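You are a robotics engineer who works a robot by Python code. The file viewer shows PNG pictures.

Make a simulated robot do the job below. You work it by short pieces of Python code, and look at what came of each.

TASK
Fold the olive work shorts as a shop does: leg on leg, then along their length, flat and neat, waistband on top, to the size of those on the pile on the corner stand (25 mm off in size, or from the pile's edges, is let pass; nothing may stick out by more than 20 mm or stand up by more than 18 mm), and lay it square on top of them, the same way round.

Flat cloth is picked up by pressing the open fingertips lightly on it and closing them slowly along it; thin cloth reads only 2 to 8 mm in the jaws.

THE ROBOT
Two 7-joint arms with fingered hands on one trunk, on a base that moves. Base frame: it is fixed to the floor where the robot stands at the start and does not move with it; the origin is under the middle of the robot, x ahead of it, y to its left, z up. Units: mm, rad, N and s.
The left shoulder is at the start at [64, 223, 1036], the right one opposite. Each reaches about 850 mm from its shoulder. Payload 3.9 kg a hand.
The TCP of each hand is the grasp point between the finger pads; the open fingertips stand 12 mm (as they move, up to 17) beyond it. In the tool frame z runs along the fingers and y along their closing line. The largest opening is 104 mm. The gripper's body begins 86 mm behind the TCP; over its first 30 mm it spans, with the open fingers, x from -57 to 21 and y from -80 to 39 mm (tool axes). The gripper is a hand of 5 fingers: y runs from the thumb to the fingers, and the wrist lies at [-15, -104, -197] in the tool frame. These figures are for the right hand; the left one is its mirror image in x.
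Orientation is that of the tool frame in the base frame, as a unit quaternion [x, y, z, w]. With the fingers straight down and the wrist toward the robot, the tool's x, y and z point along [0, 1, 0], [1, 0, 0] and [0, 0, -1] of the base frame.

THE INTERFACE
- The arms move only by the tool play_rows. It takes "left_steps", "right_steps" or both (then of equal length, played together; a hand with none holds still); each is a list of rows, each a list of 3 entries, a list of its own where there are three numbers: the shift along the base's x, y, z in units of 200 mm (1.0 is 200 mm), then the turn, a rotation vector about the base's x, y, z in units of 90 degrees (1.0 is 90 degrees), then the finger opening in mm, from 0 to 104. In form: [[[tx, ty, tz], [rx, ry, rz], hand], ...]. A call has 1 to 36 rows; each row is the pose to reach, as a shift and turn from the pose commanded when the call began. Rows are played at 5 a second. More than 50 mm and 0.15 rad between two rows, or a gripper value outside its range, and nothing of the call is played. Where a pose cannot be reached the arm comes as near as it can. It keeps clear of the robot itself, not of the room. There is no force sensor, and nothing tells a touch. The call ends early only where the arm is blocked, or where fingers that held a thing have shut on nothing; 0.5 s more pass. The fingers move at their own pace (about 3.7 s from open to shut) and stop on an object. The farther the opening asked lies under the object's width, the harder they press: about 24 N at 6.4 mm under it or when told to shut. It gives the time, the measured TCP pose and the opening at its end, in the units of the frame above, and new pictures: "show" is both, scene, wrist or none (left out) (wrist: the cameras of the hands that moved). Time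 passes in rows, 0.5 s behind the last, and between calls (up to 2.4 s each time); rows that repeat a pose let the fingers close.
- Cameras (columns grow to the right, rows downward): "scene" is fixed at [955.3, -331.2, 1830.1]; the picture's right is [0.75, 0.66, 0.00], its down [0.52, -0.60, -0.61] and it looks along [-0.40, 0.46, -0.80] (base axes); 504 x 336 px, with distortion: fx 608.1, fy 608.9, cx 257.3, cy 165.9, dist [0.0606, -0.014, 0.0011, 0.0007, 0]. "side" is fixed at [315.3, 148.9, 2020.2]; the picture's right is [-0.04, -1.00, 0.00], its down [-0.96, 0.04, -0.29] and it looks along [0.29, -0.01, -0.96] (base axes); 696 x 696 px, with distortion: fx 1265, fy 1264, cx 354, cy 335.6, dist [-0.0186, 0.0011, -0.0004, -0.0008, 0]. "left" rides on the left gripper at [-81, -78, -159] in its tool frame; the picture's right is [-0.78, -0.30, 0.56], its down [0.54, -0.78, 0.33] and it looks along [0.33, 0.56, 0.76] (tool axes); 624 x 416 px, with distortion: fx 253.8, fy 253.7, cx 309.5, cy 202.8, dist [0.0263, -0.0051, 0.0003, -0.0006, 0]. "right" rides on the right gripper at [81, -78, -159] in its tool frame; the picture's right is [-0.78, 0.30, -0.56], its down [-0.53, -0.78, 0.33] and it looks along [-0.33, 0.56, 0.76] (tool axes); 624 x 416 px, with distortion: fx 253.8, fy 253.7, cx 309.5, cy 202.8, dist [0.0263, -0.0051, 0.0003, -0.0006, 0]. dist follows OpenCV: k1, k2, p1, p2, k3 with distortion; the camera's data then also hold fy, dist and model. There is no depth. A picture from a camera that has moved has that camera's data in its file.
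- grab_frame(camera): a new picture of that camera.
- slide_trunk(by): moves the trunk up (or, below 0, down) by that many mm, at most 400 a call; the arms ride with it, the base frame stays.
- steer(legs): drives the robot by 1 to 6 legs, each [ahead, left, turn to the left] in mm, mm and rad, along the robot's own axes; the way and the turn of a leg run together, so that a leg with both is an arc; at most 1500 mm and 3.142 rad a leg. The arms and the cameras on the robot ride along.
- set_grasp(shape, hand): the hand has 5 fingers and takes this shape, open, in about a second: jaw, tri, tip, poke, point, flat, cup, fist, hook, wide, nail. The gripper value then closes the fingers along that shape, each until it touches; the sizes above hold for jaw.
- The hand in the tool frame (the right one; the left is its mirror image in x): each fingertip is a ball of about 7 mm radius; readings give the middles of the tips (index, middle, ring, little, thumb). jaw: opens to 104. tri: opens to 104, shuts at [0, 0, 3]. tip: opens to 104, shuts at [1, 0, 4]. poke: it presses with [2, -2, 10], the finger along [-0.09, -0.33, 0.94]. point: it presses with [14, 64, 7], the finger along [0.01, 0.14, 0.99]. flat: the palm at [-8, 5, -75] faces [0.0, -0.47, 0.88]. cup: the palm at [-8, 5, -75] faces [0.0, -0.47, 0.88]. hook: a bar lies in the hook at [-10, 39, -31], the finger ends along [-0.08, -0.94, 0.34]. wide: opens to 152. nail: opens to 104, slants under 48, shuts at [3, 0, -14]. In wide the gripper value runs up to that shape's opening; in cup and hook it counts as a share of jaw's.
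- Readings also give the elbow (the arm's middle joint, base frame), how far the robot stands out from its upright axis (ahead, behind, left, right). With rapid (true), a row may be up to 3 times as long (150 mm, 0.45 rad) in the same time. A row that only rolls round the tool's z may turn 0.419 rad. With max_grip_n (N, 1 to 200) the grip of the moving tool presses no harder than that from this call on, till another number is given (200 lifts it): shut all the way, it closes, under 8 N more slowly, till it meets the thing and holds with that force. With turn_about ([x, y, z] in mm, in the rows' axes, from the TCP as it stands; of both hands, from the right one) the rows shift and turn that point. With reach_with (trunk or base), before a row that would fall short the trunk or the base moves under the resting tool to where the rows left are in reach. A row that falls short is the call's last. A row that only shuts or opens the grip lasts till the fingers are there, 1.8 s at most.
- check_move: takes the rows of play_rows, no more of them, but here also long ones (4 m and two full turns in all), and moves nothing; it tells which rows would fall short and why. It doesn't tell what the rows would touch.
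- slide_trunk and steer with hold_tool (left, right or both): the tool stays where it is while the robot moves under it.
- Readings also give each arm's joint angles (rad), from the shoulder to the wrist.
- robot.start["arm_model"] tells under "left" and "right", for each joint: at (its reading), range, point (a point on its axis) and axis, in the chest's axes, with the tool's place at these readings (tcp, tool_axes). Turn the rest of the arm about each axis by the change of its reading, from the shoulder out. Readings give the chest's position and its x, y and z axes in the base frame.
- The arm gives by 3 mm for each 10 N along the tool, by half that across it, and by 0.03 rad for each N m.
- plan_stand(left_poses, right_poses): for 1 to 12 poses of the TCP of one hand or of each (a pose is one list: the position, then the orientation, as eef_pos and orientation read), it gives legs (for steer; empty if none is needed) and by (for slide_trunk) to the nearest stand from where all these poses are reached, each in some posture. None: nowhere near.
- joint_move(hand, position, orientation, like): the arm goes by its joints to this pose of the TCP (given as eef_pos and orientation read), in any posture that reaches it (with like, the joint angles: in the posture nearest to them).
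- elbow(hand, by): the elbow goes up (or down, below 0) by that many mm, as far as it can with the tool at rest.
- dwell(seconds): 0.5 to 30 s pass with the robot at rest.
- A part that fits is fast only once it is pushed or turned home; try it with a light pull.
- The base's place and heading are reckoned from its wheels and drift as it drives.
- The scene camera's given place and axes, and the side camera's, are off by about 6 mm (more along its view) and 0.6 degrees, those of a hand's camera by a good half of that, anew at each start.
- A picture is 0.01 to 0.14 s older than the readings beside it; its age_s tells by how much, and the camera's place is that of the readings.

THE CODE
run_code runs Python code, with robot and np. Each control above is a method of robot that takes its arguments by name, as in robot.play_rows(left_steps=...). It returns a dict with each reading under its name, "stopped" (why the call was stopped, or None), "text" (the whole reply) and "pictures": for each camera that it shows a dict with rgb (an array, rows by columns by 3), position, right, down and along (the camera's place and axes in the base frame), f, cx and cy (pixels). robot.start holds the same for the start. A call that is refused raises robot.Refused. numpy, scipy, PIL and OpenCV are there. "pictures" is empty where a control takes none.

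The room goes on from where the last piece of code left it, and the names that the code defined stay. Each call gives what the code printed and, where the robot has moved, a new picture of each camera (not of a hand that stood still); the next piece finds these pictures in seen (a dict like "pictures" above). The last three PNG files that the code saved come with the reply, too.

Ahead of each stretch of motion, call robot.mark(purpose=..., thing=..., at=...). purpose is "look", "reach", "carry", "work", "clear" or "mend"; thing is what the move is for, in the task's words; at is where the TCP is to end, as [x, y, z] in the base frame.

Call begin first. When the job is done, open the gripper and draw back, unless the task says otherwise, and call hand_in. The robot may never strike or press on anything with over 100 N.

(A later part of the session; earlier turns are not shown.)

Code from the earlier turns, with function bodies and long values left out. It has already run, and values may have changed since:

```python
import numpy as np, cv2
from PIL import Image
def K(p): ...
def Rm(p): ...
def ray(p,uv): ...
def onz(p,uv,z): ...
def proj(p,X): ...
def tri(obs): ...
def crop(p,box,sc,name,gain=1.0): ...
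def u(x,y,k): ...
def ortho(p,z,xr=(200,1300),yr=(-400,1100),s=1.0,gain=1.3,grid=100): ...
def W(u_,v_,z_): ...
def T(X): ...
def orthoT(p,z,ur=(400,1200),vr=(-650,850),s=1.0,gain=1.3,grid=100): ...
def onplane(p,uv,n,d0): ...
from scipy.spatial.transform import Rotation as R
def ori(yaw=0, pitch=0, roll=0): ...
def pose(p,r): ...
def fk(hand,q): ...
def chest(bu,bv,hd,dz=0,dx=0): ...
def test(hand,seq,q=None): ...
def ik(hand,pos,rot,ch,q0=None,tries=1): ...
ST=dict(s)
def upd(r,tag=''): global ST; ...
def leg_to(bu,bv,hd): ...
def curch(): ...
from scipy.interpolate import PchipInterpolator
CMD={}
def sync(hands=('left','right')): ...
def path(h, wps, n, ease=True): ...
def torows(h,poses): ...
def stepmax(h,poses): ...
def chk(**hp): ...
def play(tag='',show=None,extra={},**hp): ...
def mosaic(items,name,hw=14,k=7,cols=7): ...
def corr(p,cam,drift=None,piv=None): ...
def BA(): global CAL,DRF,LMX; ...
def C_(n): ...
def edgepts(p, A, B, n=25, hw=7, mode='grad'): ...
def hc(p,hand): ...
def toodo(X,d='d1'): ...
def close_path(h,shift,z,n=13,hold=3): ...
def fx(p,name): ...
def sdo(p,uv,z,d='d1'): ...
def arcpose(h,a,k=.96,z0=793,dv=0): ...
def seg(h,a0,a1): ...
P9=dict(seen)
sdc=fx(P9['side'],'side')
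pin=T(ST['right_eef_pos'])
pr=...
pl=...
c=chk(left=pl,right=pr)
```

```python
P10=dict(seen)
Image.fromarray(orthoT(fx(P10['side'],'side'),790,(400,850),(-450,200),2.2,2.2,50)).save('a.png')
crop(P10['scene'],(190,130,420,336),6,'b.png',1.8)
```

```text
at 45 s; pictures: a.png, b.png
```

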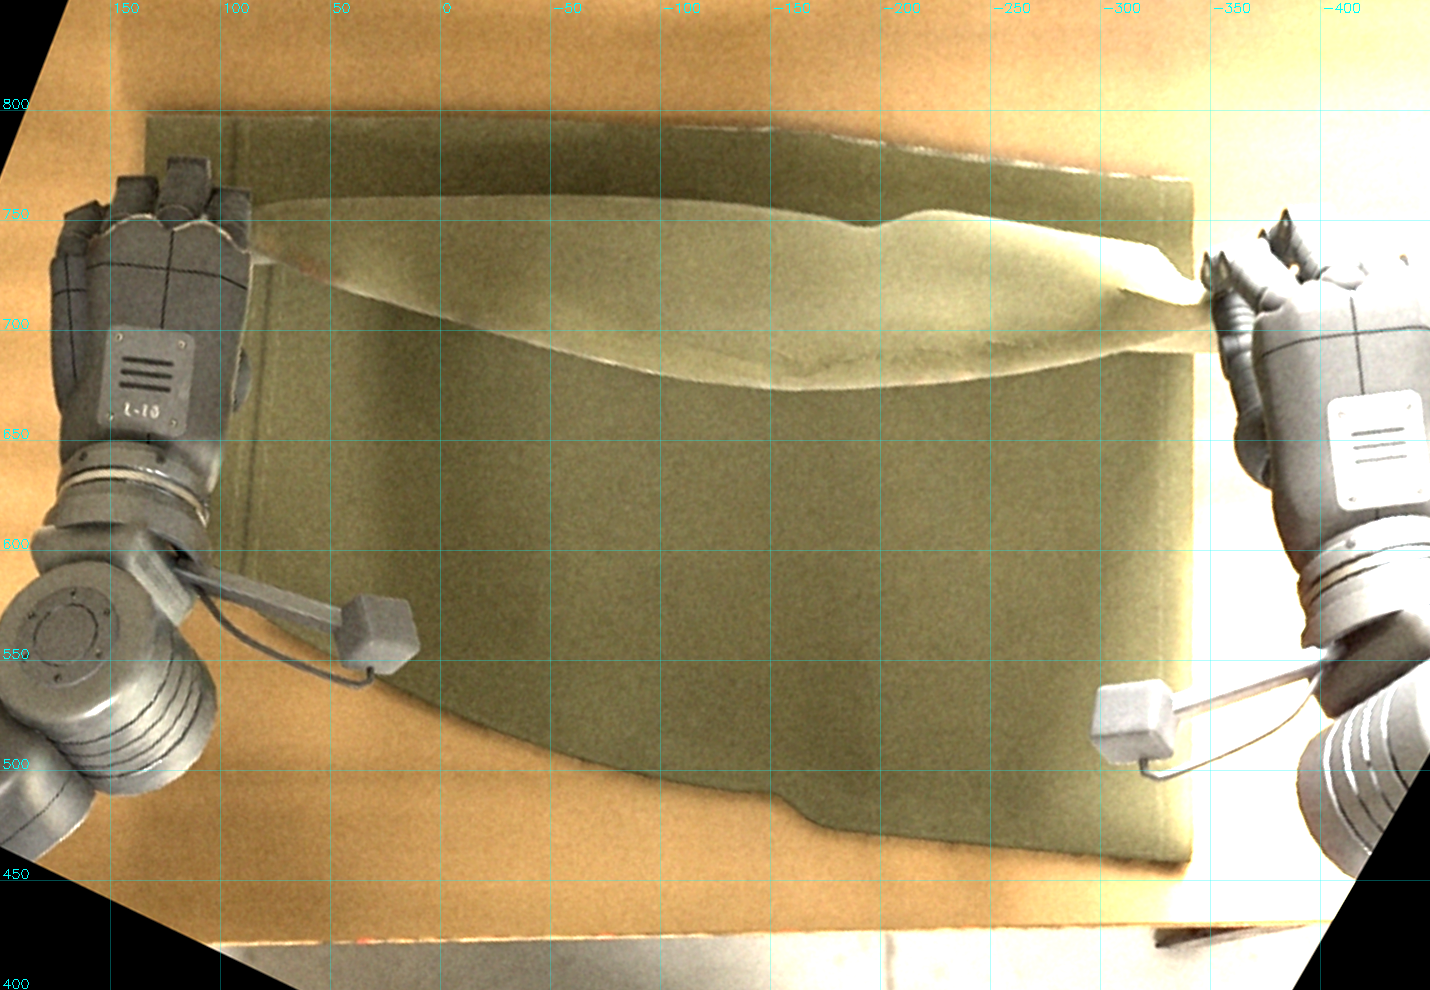

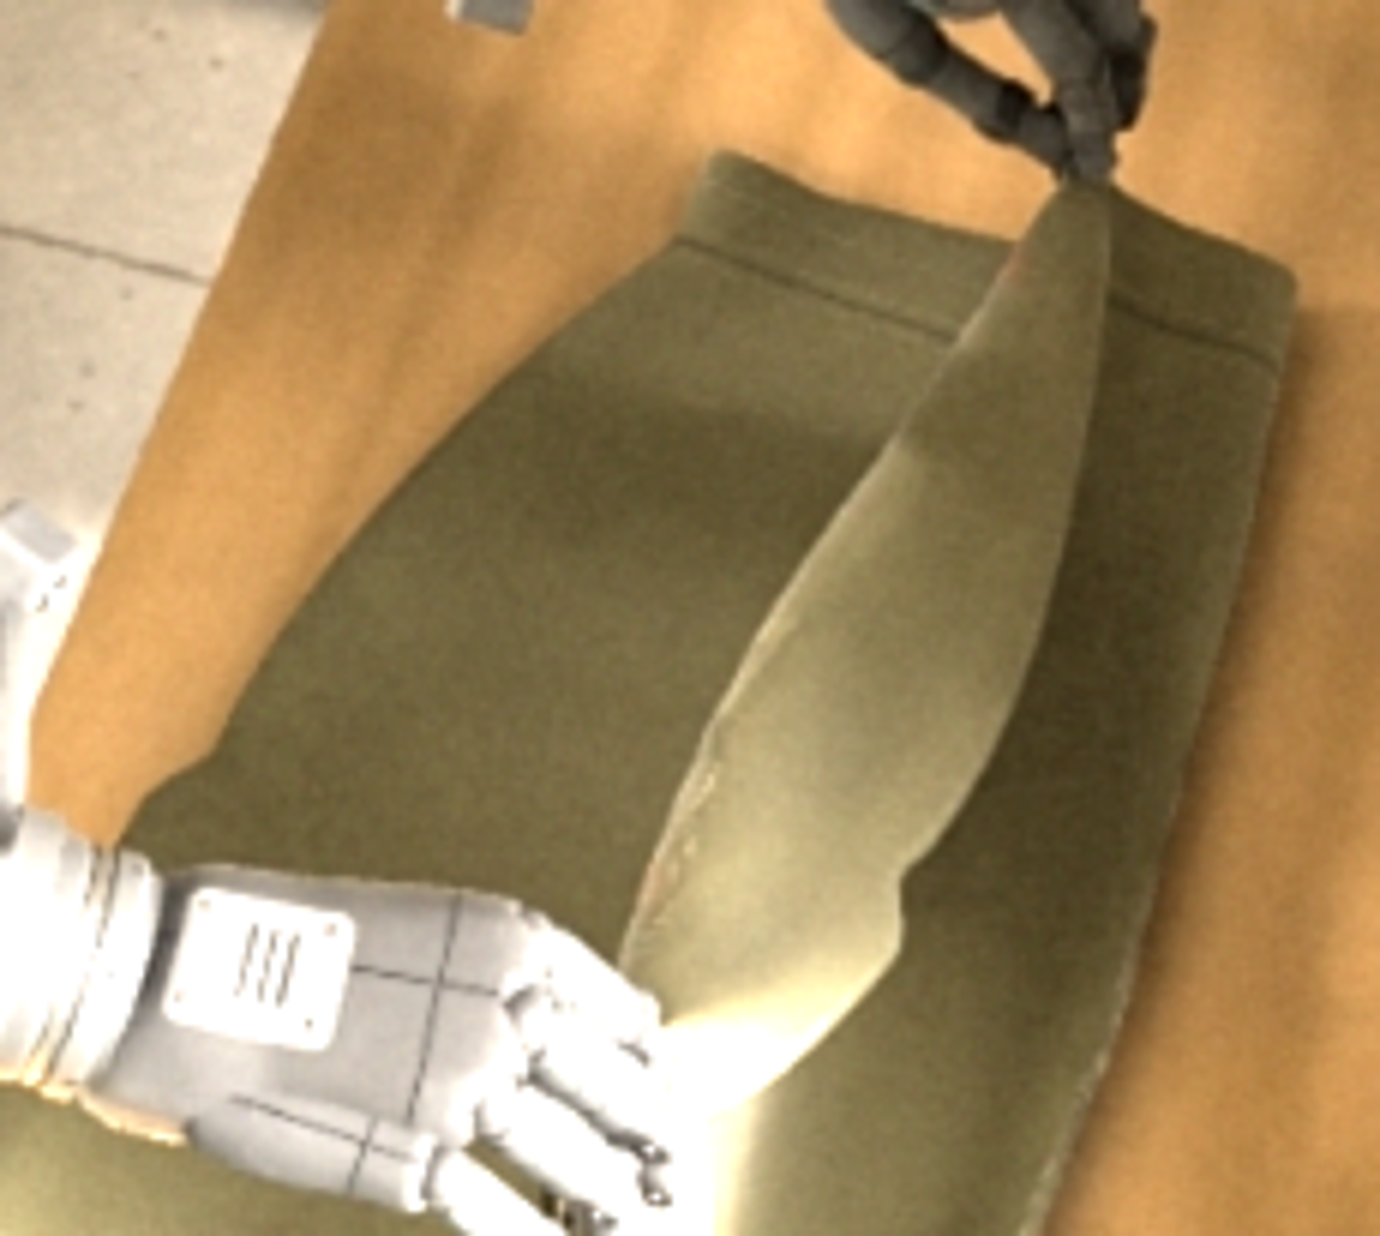

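```python
pr=path('right',[((595,-308,893),ori(10,35),0,1),((514,-308,813),ori(12,35),0,2)],14)
pl=path('left',[((662,99,855),ori(-9,35),0,1),((619,99,813),ori(-12,35),0,2)],14)
c=chk(left=pl,right=pr)
if 'every row is in reach' in c['text']: r=play('lay1b',left=pl,right=pr)
```

```text
{'left': (np.float64(10.7), 0.01), 'right': (np.float64(19.4), 0.01)}
every row is in reach
left fingertips at the last pose, as now bent (base frame): [[542.0, 338.0, 817.0], [533.0, 350.0, 815.0], [526.0, 365.0, 816.0], [517.0, 379.0, 826.0], [529.0, 337.0, 814.0]]
right fingertips at the last pose, as now bent (base frame): [[600.0, -63.0, 816.0], [610.0, -81.0, 815.0], [613.0, -97.0, 816.0], [618.0, -113.0, 827.0], [592.0, -75.0, 812.0]]
lay1b stopped: None t 48.3 base [ 15.9  -99.49] hd 1.1
   left [618.4   99.11 813.3 ] open 3.3 q [1.288, 1.004, -1.401, 2.011, 0.023, -0.789, 1.396] elbow [244. 394. 953.]
   right [ 512.79 -309.48  813.1 ] open 5.0 q [1.08, 1.281, -1.349, 2.388, -0.169, -0.918, 1.529] elbow [ 179. -627.  970.]
    left meas-cmd [-0.6   0.11  0.3 ] rot 0.006 tips [[-3.1, 14.3, 5.0], [11.0, 8.0, 2.7], [27.0, 5.6, -0.3], [42.9, 6.4, -11.6], [-0.4, 2.2, -0.7]]
    right meas-cmd [-1.21 -1.48  0.1 ] rot 0.005 tips [[7.8, 12.9, 5.3], [-11.8, 9.6, 3.8], [-27.1, 4.7, -0.1], [-42.5, 6.7, -11.1], [3.3, -1.0, -0.2]]
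at 48 s; pictures: scene, right, left, side
```

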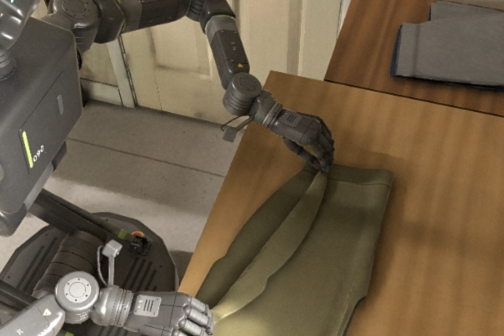

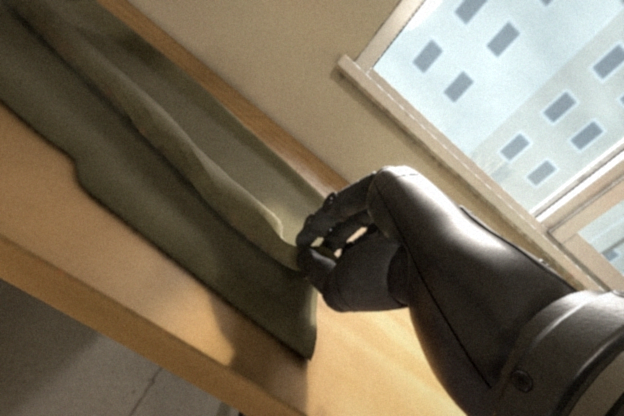

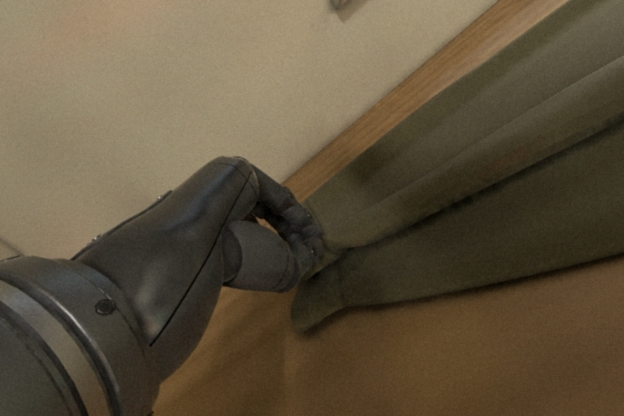

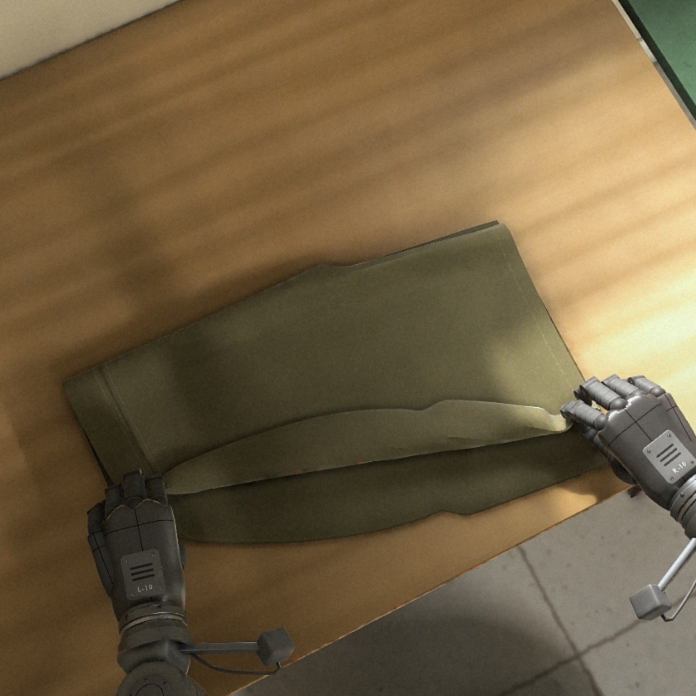

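```python
P11=dict(seen)
Image.fromarray(orthoT(fx(P11['side'],'side'),790,(400,850),(-450,200),2.2,2.0,50)).save('a.png')
crop(P11['scene'],(190,130,420,336),6,'b.png',1.8)
```

```text
at 48 s; pictures: a.png, b.png
```

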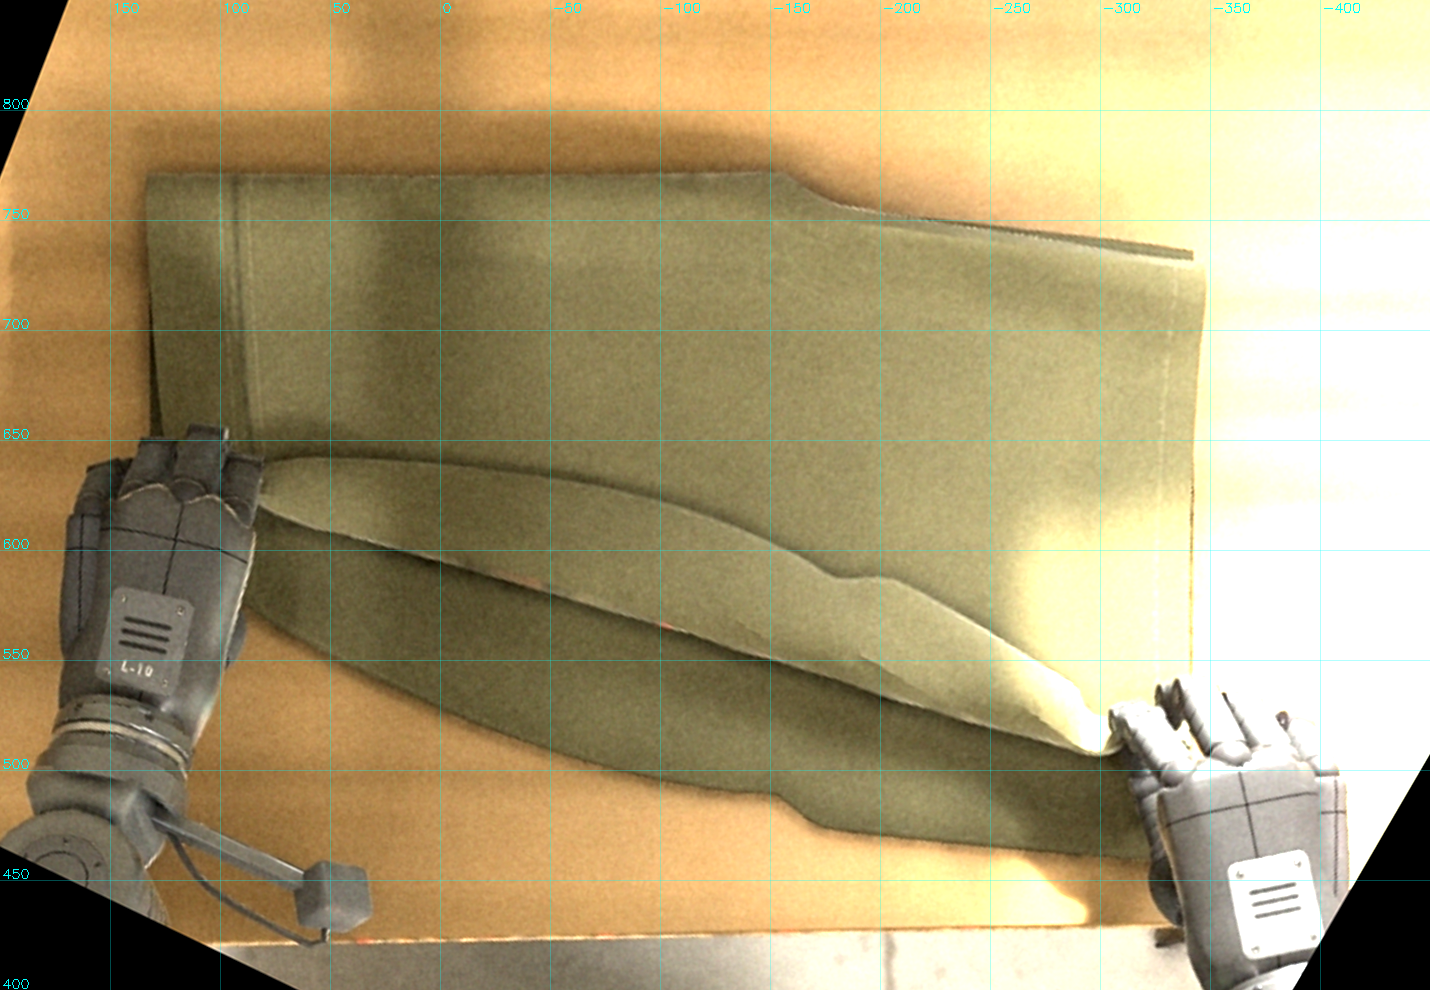

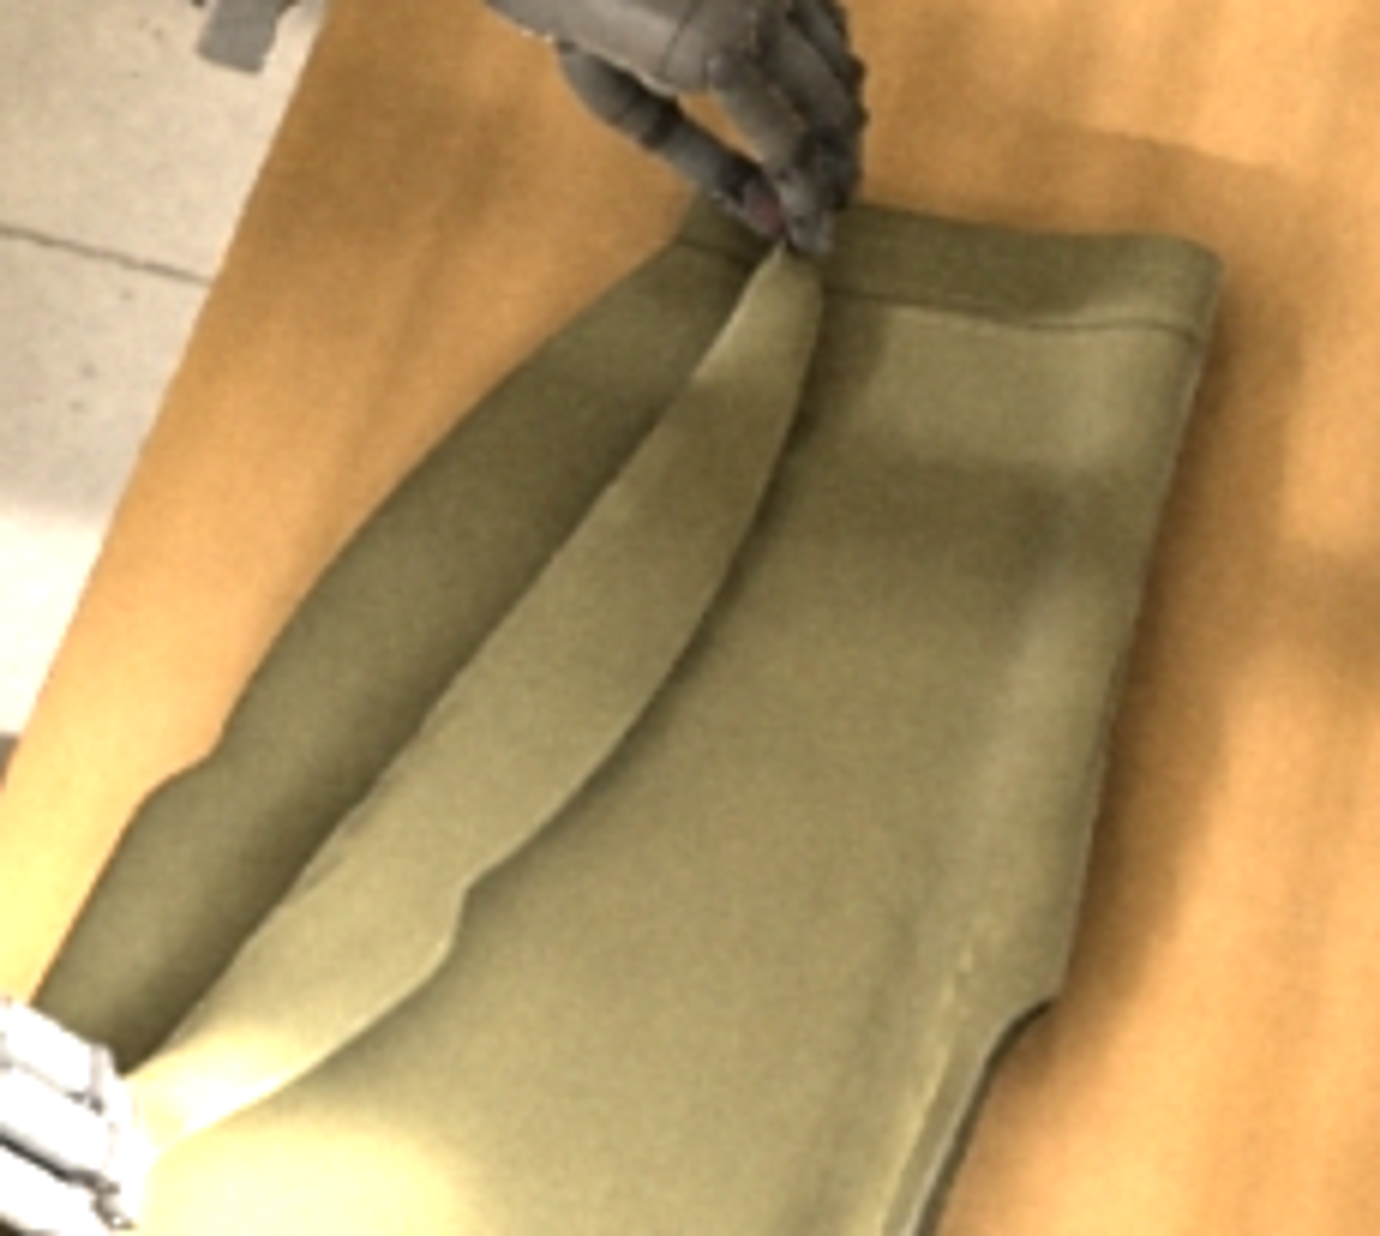

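```python
robot.mark(purpose='clear',thing='let go of the top leg of the olive work shorts',at=W(508,-308,817).round().tolist())
pr=path('right',[((508,-308,817),ori(12,28),40)],7)
pl=path('left',[((613,99,817),ori(-12,28),40)],7)
r=play('open1',left=pl,right=pr)
```

```text
open1 stopped: None t 50.2 base [ 15.86 -99.58] hd 1.1
   left [612.84  98.38 817.5 ] open 39.2 q [1.398, 0.998, -1.442, 2.011, 0.281, -0.834, 1.253] elbow [254. 393. 971.]
   right [ 506.82 -309.16  816.9 ] open 38.8 q [1.182, 1.281, -1.34, 2.402, 0.124, -0.948, 1.367] elbow [ 184. -627.  980.]
    left meas-cmd [-0.16 -0.62  0.5 ] rot 0.003 tips [[-5.6, 26.9, 3.8], [10.9, 27.5, 4.6], [26.8, 28.0, 0.1], [42.4, 29.5, -12.5], [-0.3, -27.9, 2.7]]
    right meas-cmd [-1.18 -1.16 -0.1 ] rot 0.002 tips [[6.6, 26.7, 3.9], [-10.8, 27.7, 3.1], [-27.4, 27.7, 0.1], [-42.9, 29.1, -12.3], [0.4, -28.0, 3.0]]
at 50 s; pictures: scene, right, left, side
```

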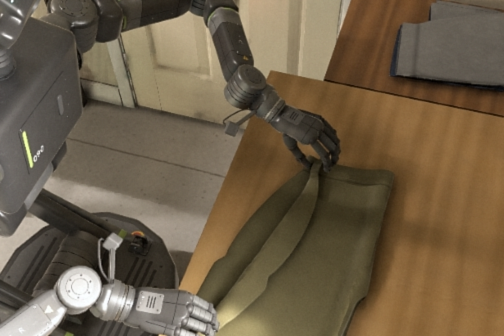

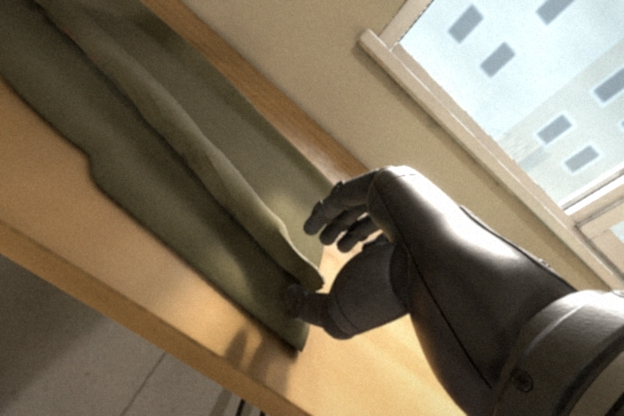

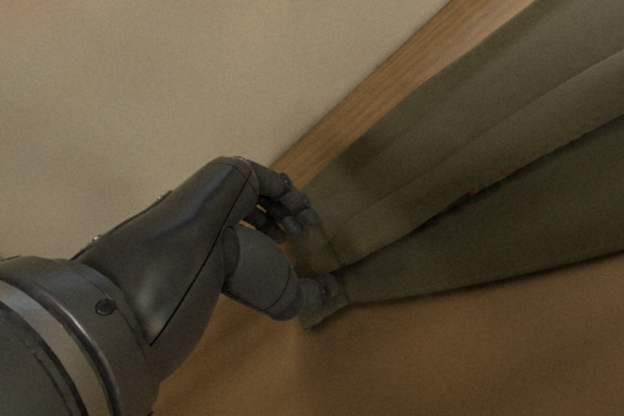

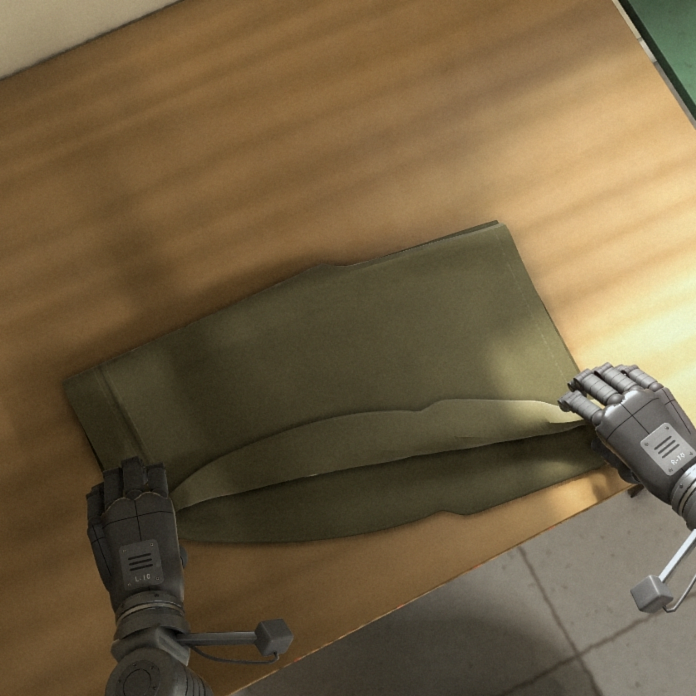

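```python
P12=dict(seen)
Image.fromarray(orthoT(fx(P12['side'],'side'),800,(400,850),(-450,200),2.2,2.0,50)).save('a.png')
crop(P12['left'],(220,60,624,360),3,'b.png',2.6)
crop(P12['right'],(0,0,400,400),3,'c.png',2.0)
```

```text
at 50 s; pictures: a.png, b.png, c.png
```

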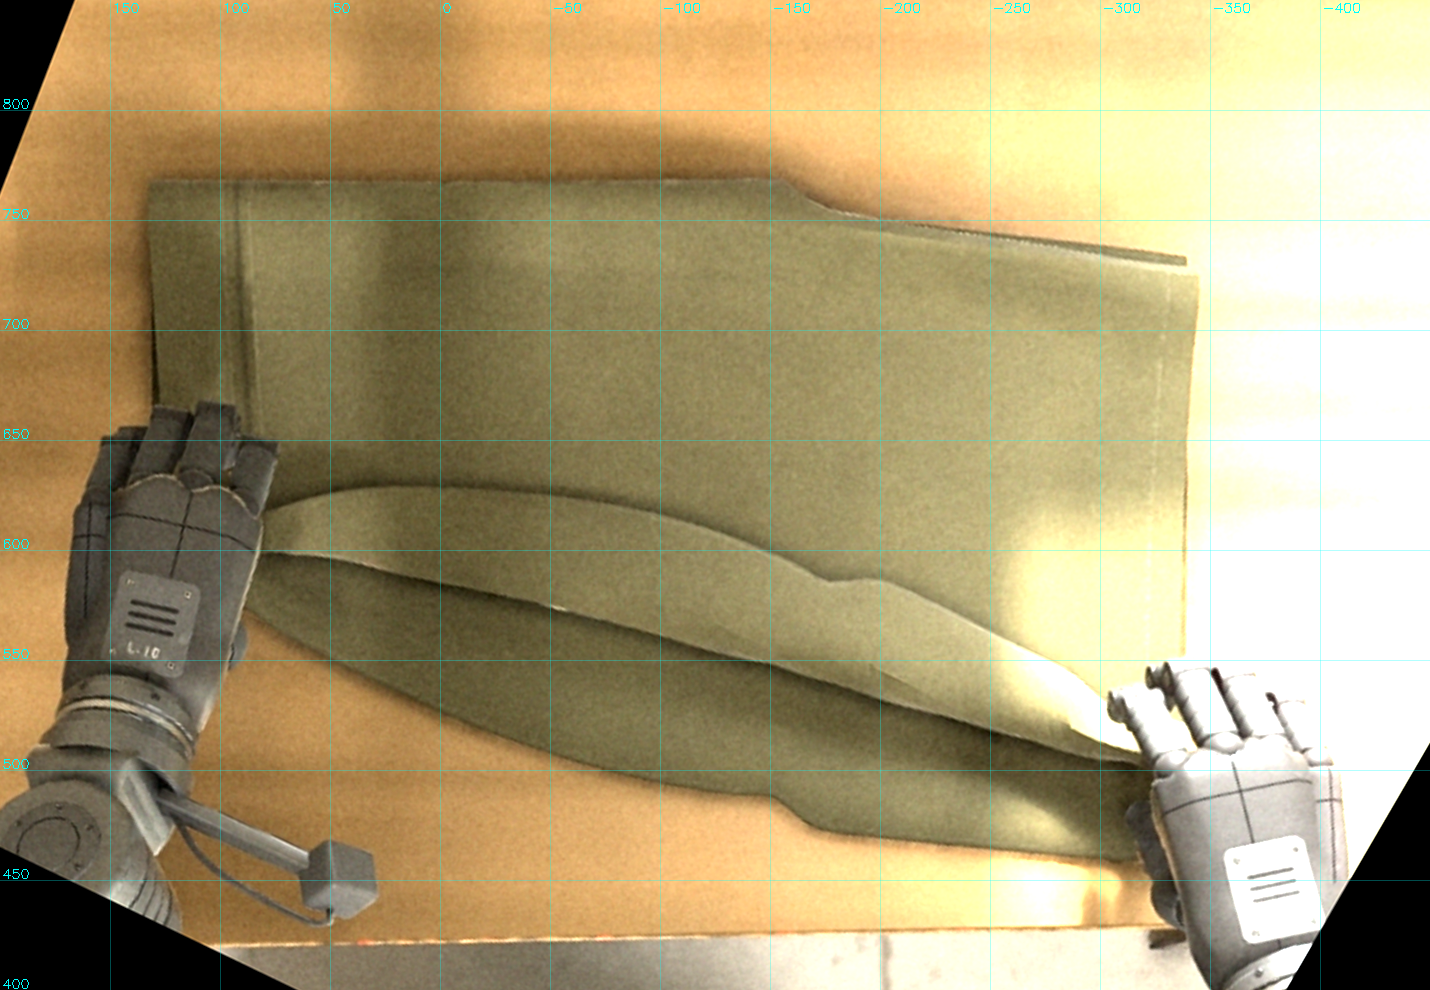

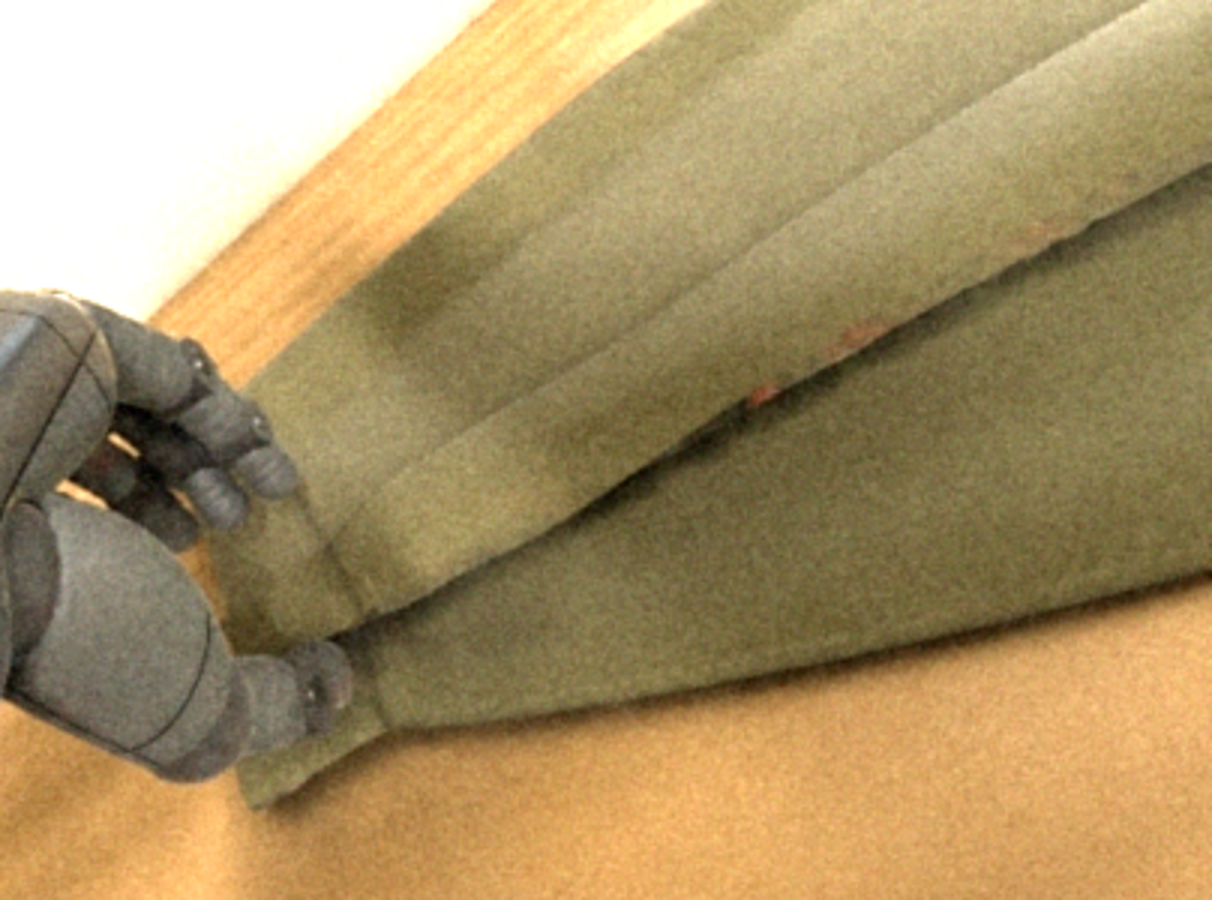

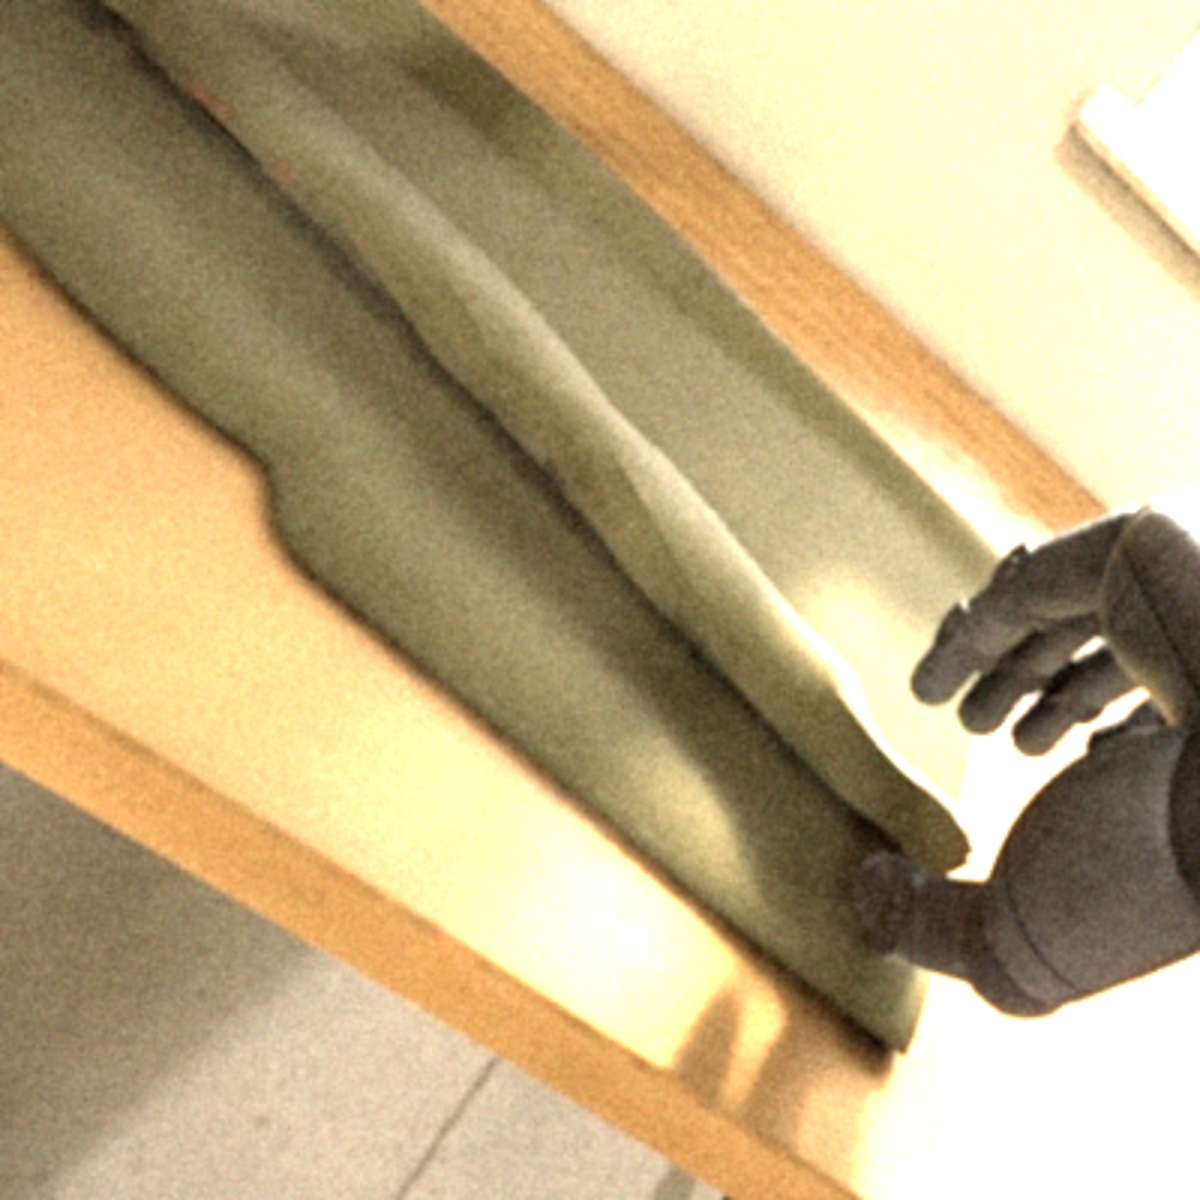

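```python
crop(P12['scene'],(230,150,410,330),7,'a.png',1.9)
crop(P12['side'],(280,200,600,520),4,'b.png',1.9)
crop(P12['side'],(40,330,240,560),5,'c.png',2.4)
```

```text
at 50 s; pictures: a.png, b.png, c.png
```

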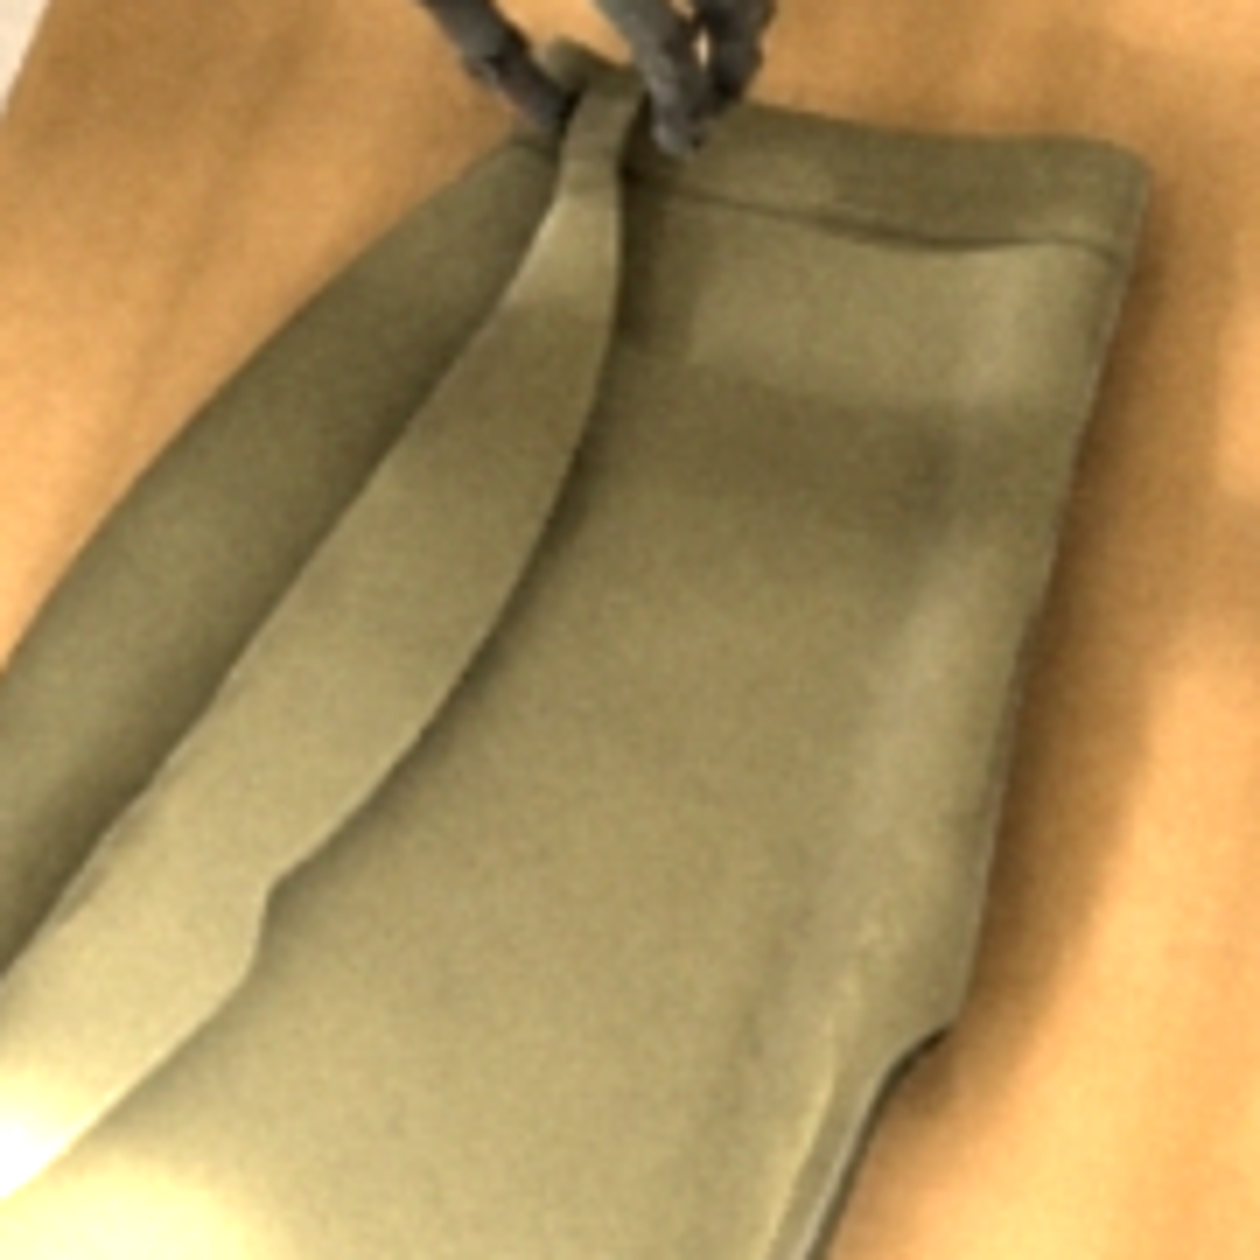

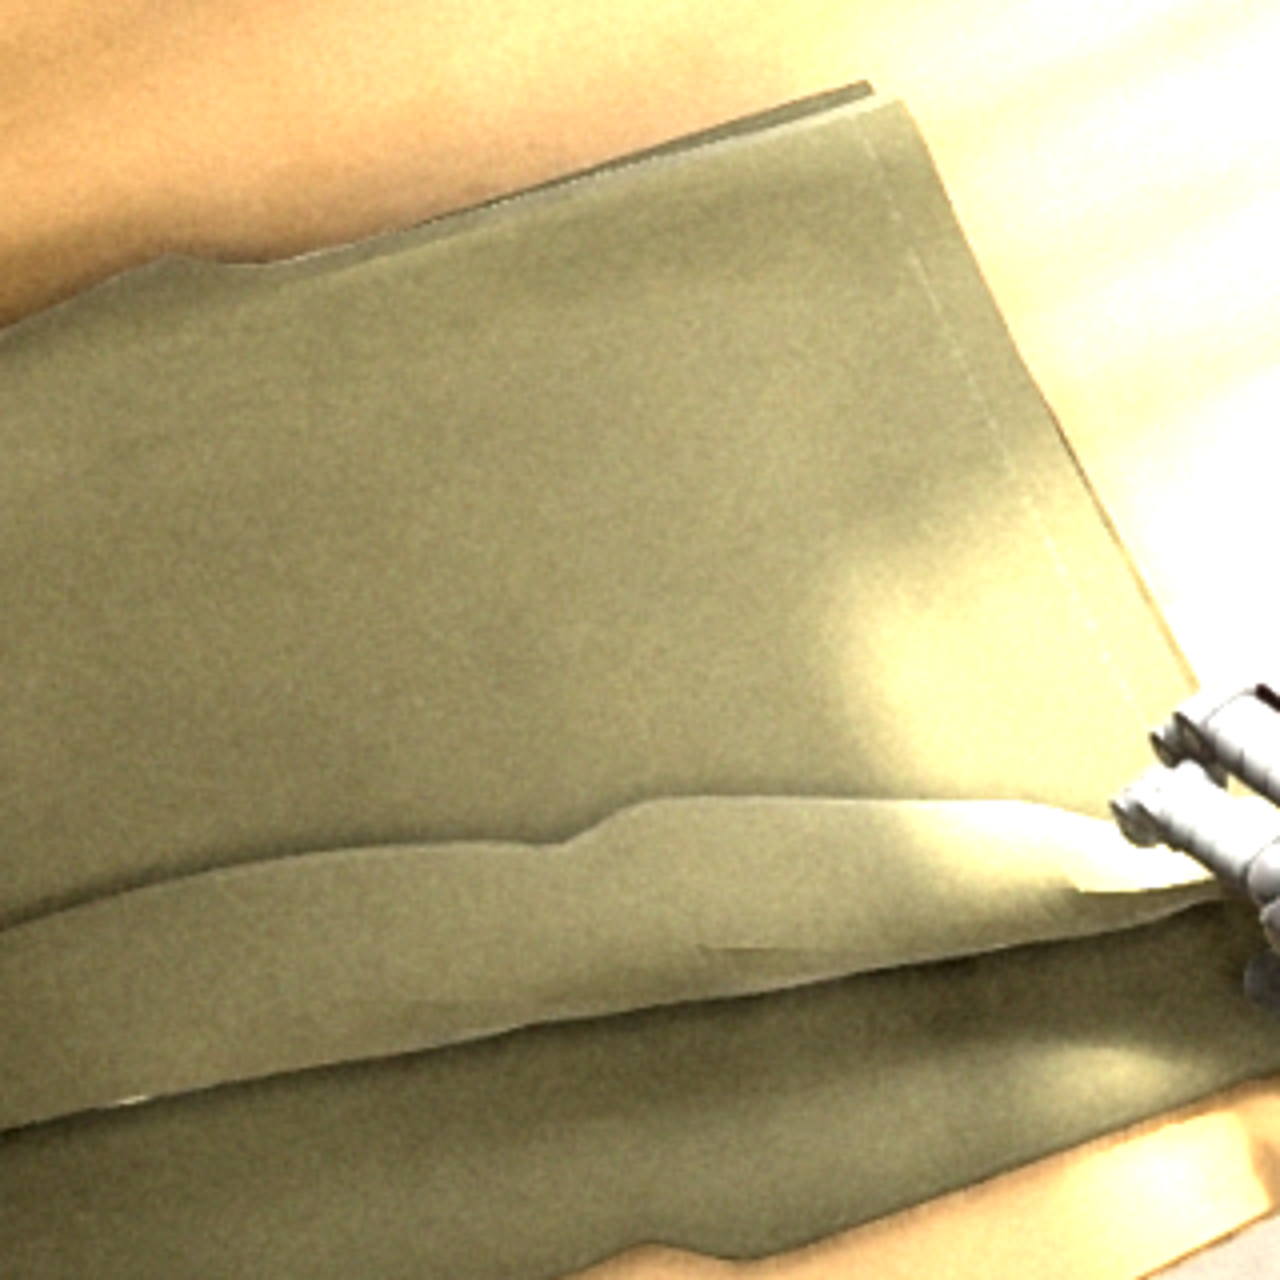

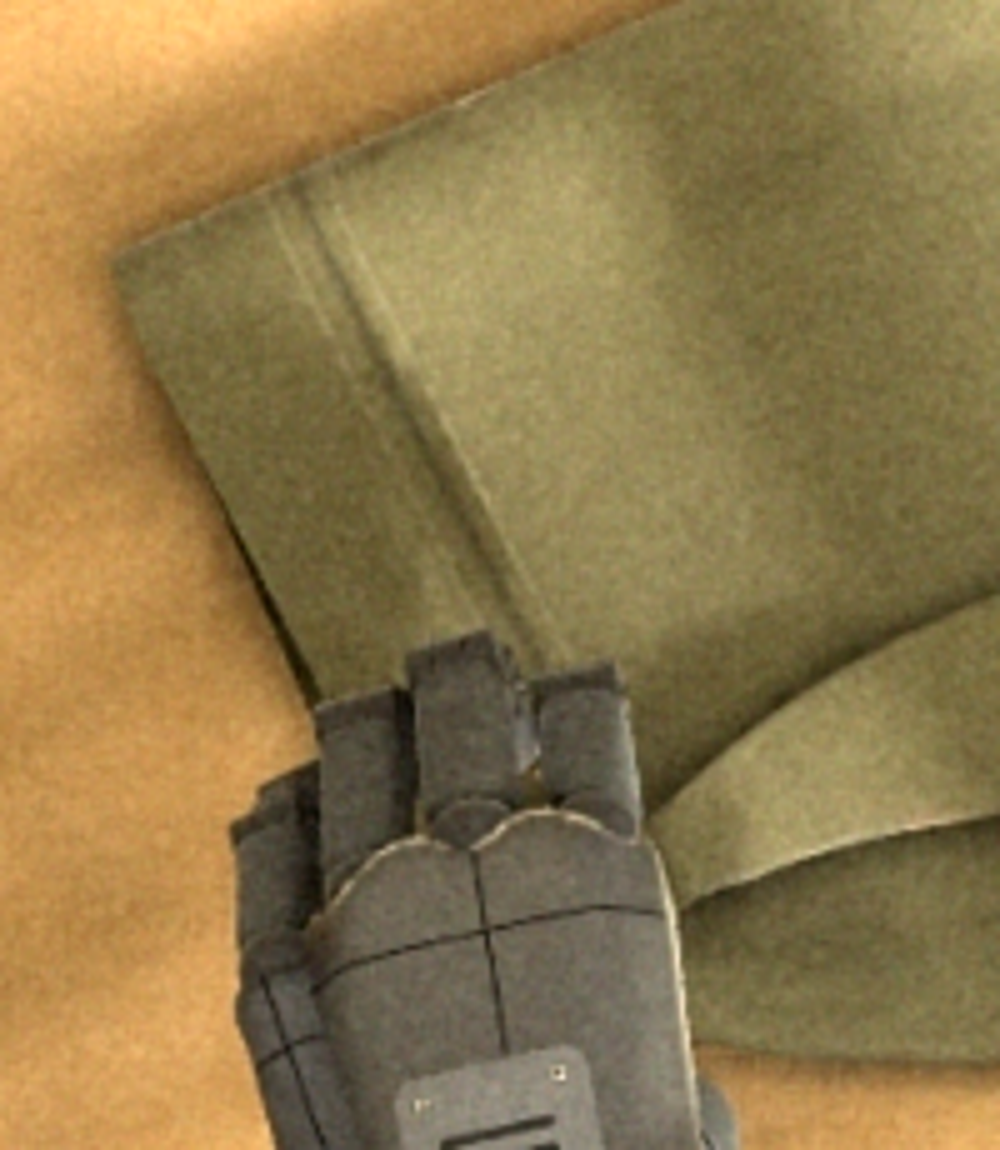

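```python
scc=fx(P12['scene'],'scene');sdc=fx(P12['side'],'side')
def cp(x0,y0,k,x,y): return u(x0*k+x,y0*k+y,k)
for n,a,b in [('notch in',cp(230,150,7,272,888),cp(280,200,4,562,843)),('notch out',cp(230,150,7,250,970),cp(280,200,4,645,801)),('crotch',cp(230,150,7,962,1010),cp(280,200,4,178,254)),
  ('waist fold corner',cp(230,150,7,1140,160),cp(40,330,5,112,262)),('seam at fold',cp(230,150,7,1122,262),cp(40,330,5,296,182))]:
    X,e=tri([(scc,a),(sdc,b)]);print(n,T(X),e)
# curve stereo: for side-image points along a curve, find z at which they fall on the scene-image curve
def curve_z(side_pts,scene_pts):
    sp=np.array(scene_pts,float); d=np.r_[0,np.cumsum(np.linalg.norm(np.diff(sp,axis=0),axis=1))]
    dense=PchipInterpolator(d,sp)(np.linspace(0,d[-1],800))
    for q in side_pts:
        zs=np.arange(775,835,.5); X=np.array([onz(sdc,q,z) for z in zs]); uv=proj(scc,X)
        dist=np.linalg.norm(uv[:,None]-dense[None],axis=2).min(1); k=dist.argmin(); print('  ',T(X[k]),'%.2f'%dist[k])
print('flap edge')
curve_z([cp(40,330,5,*p) for p in((700,770),(800,695),(950,617))]+[cp(280,200,4,*p) for p in((30,920),(200,873),(400,843),(750,797),(900,800))],
        [cp(230,150,7,*p) for p in((617,180),(620,250),(608,340),(578,450),(545,530),(490,630),(420,735),(350,818),(272,888),(250,970),(190,1030),(100,1115),(10,1190))])
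print('waist seam on top leg')
curve_z([cp(40,330,5,*p) for p in((325,250),(375,350),(430,455),(490,565),(530,635))],
        [cp(230,150,7,*p) for p in((1122,262),(1090,247),(1040,240),(960,246),(900,243),(840,228),(780,210),(700,198),(640,188))])
```

```text
notch in [ 587.47 -177.8   793.2 ] [0.3, 0.3]
notch out [ 588.67 -201.61  790.96] [0.4, 0.4]
crotch [ 770.21 -157.51  796.65] [1.7, 1.7]
waist fold corner [765.68 131.34 801.99] [0.5, 0.5]
seam at fold [766.64  92.55 800.61] [0.6, 0.6]
flap edge
   [618.77  66.17 814.5 ] 0.06
   [626.22  43.22 804.  ] 0.06
   [629.72  10.59 795.  ] 0.02
   [627.19 -50.46 792.  ] 0.07
   [619.48 -93.48 793.  ] 0.08
   [ 604.99 -141.74  792.  ] 0.11
   [ 577.79 -225.92  791.  ] 0.09
   [ 560.7  -259.27  791.5 ] 0.09
waist seam on top leg
   [749.39  92.23 804.  ] 0.06
   [728.92  91.75 795.  ] 0.02
   [706.66  90.7  787.  ] 0.05
   [680.26  88.51 789.  ] 0.07
   [663.04  86.7  792.  ] 0.02
at 50 s; pictures: none, as the robot has not moved
```

```python
robot.mark(purpose='mend',thing='smooth out the turned-back hip edge of the olive work shorts',at=W(450,-200,830).round().tolist())
oL=ori(-24,-15);oR=ori(0,-15)
def tcp_for(h,tip,o,g=70):
    off=np.array([3. if h=='left' else -3.,g/2+7,4.]); return T(W(*tip)-o.apply(off))
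sL=tcp_for('left',(648,-42,797.7),oL); sR=tcp_for('right',(601,-222,797.7),oR); print(sL,sR)
pl=path('left',[((612,92,848),ori(-14,18),48),((sL[0]+3,sL[1]+15,848),ori(-22,-10),70),(sL,oL,70)],15)
pr=path('right',[((508,-303,848),ori(10,18),48),((sR[0],sR[1]-10,848),ori(2,-10),70),(sR,oR,70)],15)
c=chk(left=pl,right=pr)
if 'every row is in reach' in c['text']: r=play('sw0',left=pl,right=pr)
for h in CMD: print(h,T(np.array(r[h+'_eef_pos'])+R.from_quat(r[h+'_orientation']).apply(r[h+'_fingertips'])))
```

```text
[610.66 -28.66 812.43] [ 561.47 -219.    812.43]
{'left': (np.float64(18.0), 0.069), 'right': (np.float64(16.6), 0.071)}
every row is in reach
left fingertips at the last pose, as now bent (base frame): [[596.0, 211.0, 802.0], [596.0, 228.0, 802.0], [598.0, 244.0, 805.0], [602.0, 260.0, 817.0], [543.0, 218.0, 817.0]]
right fingertips at the last pose, as now bent (base frame): [[622.0, 39.0, 801.0], [629.0, 23.0, 801.0], [637.0, 9.0, 805.0], [648.0, -4.0, 816.0], [576.0, 12.0, 817.0]]
sw0 stopped: None t 53.8 base [ 15.86 -99.58] hd 1.1
   left [609.8  -29.72 812.5 ] open 68.5 q [1.728, 0.414, -1.536, 1.405, 1.333, -1.26, 0.588] elbow [ 382.  245. 1028.]
   right [ 560.2  -220.19  811.9 ] open 68.9 q [1.581, 0.639, -1.349, 1.761, 1.107, -1.534, 1.1] elbow [ 357. -496.  992.]
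    left meas-cmd [-0.86 -1.06  0.07] rot 0.005 tips [[-5.8, 42.1, 4.2], [12.2, 42.3, 3.9], [27.8, 42.5, -0.3], [43.1, 42.9, -13.2], [0.0, -43.0, 3.2]]
    right meas-cmd [-1.27 -1.19 -0.53] rot 0.003 tips [[6.1, 41.8, 4.1], [-11.0, 42.5, 4.2], [-26.6, 42.2, -0.1], [-42.5, 44.3, -13.4], [-0.4, -41.8, 3.0]]
left [[643.6  -51.12 797.55]
 [651.14 -34.77 797.7 ]
 [658.64 -21.   801.63]
 [668.27  -8.47 813.91]
 [571.09 -12.53 820.56]]
right [[ 599.53 -214.18  797.12]
 [ 600.13 -231.29  796.83]
 [ 600.92 -246.89  801.05]
 [ 606.35 -262.82  813.34]
 [ 519.05 -220.49  819.83]]
at 54 s; pictures: scene, right, left, side
```

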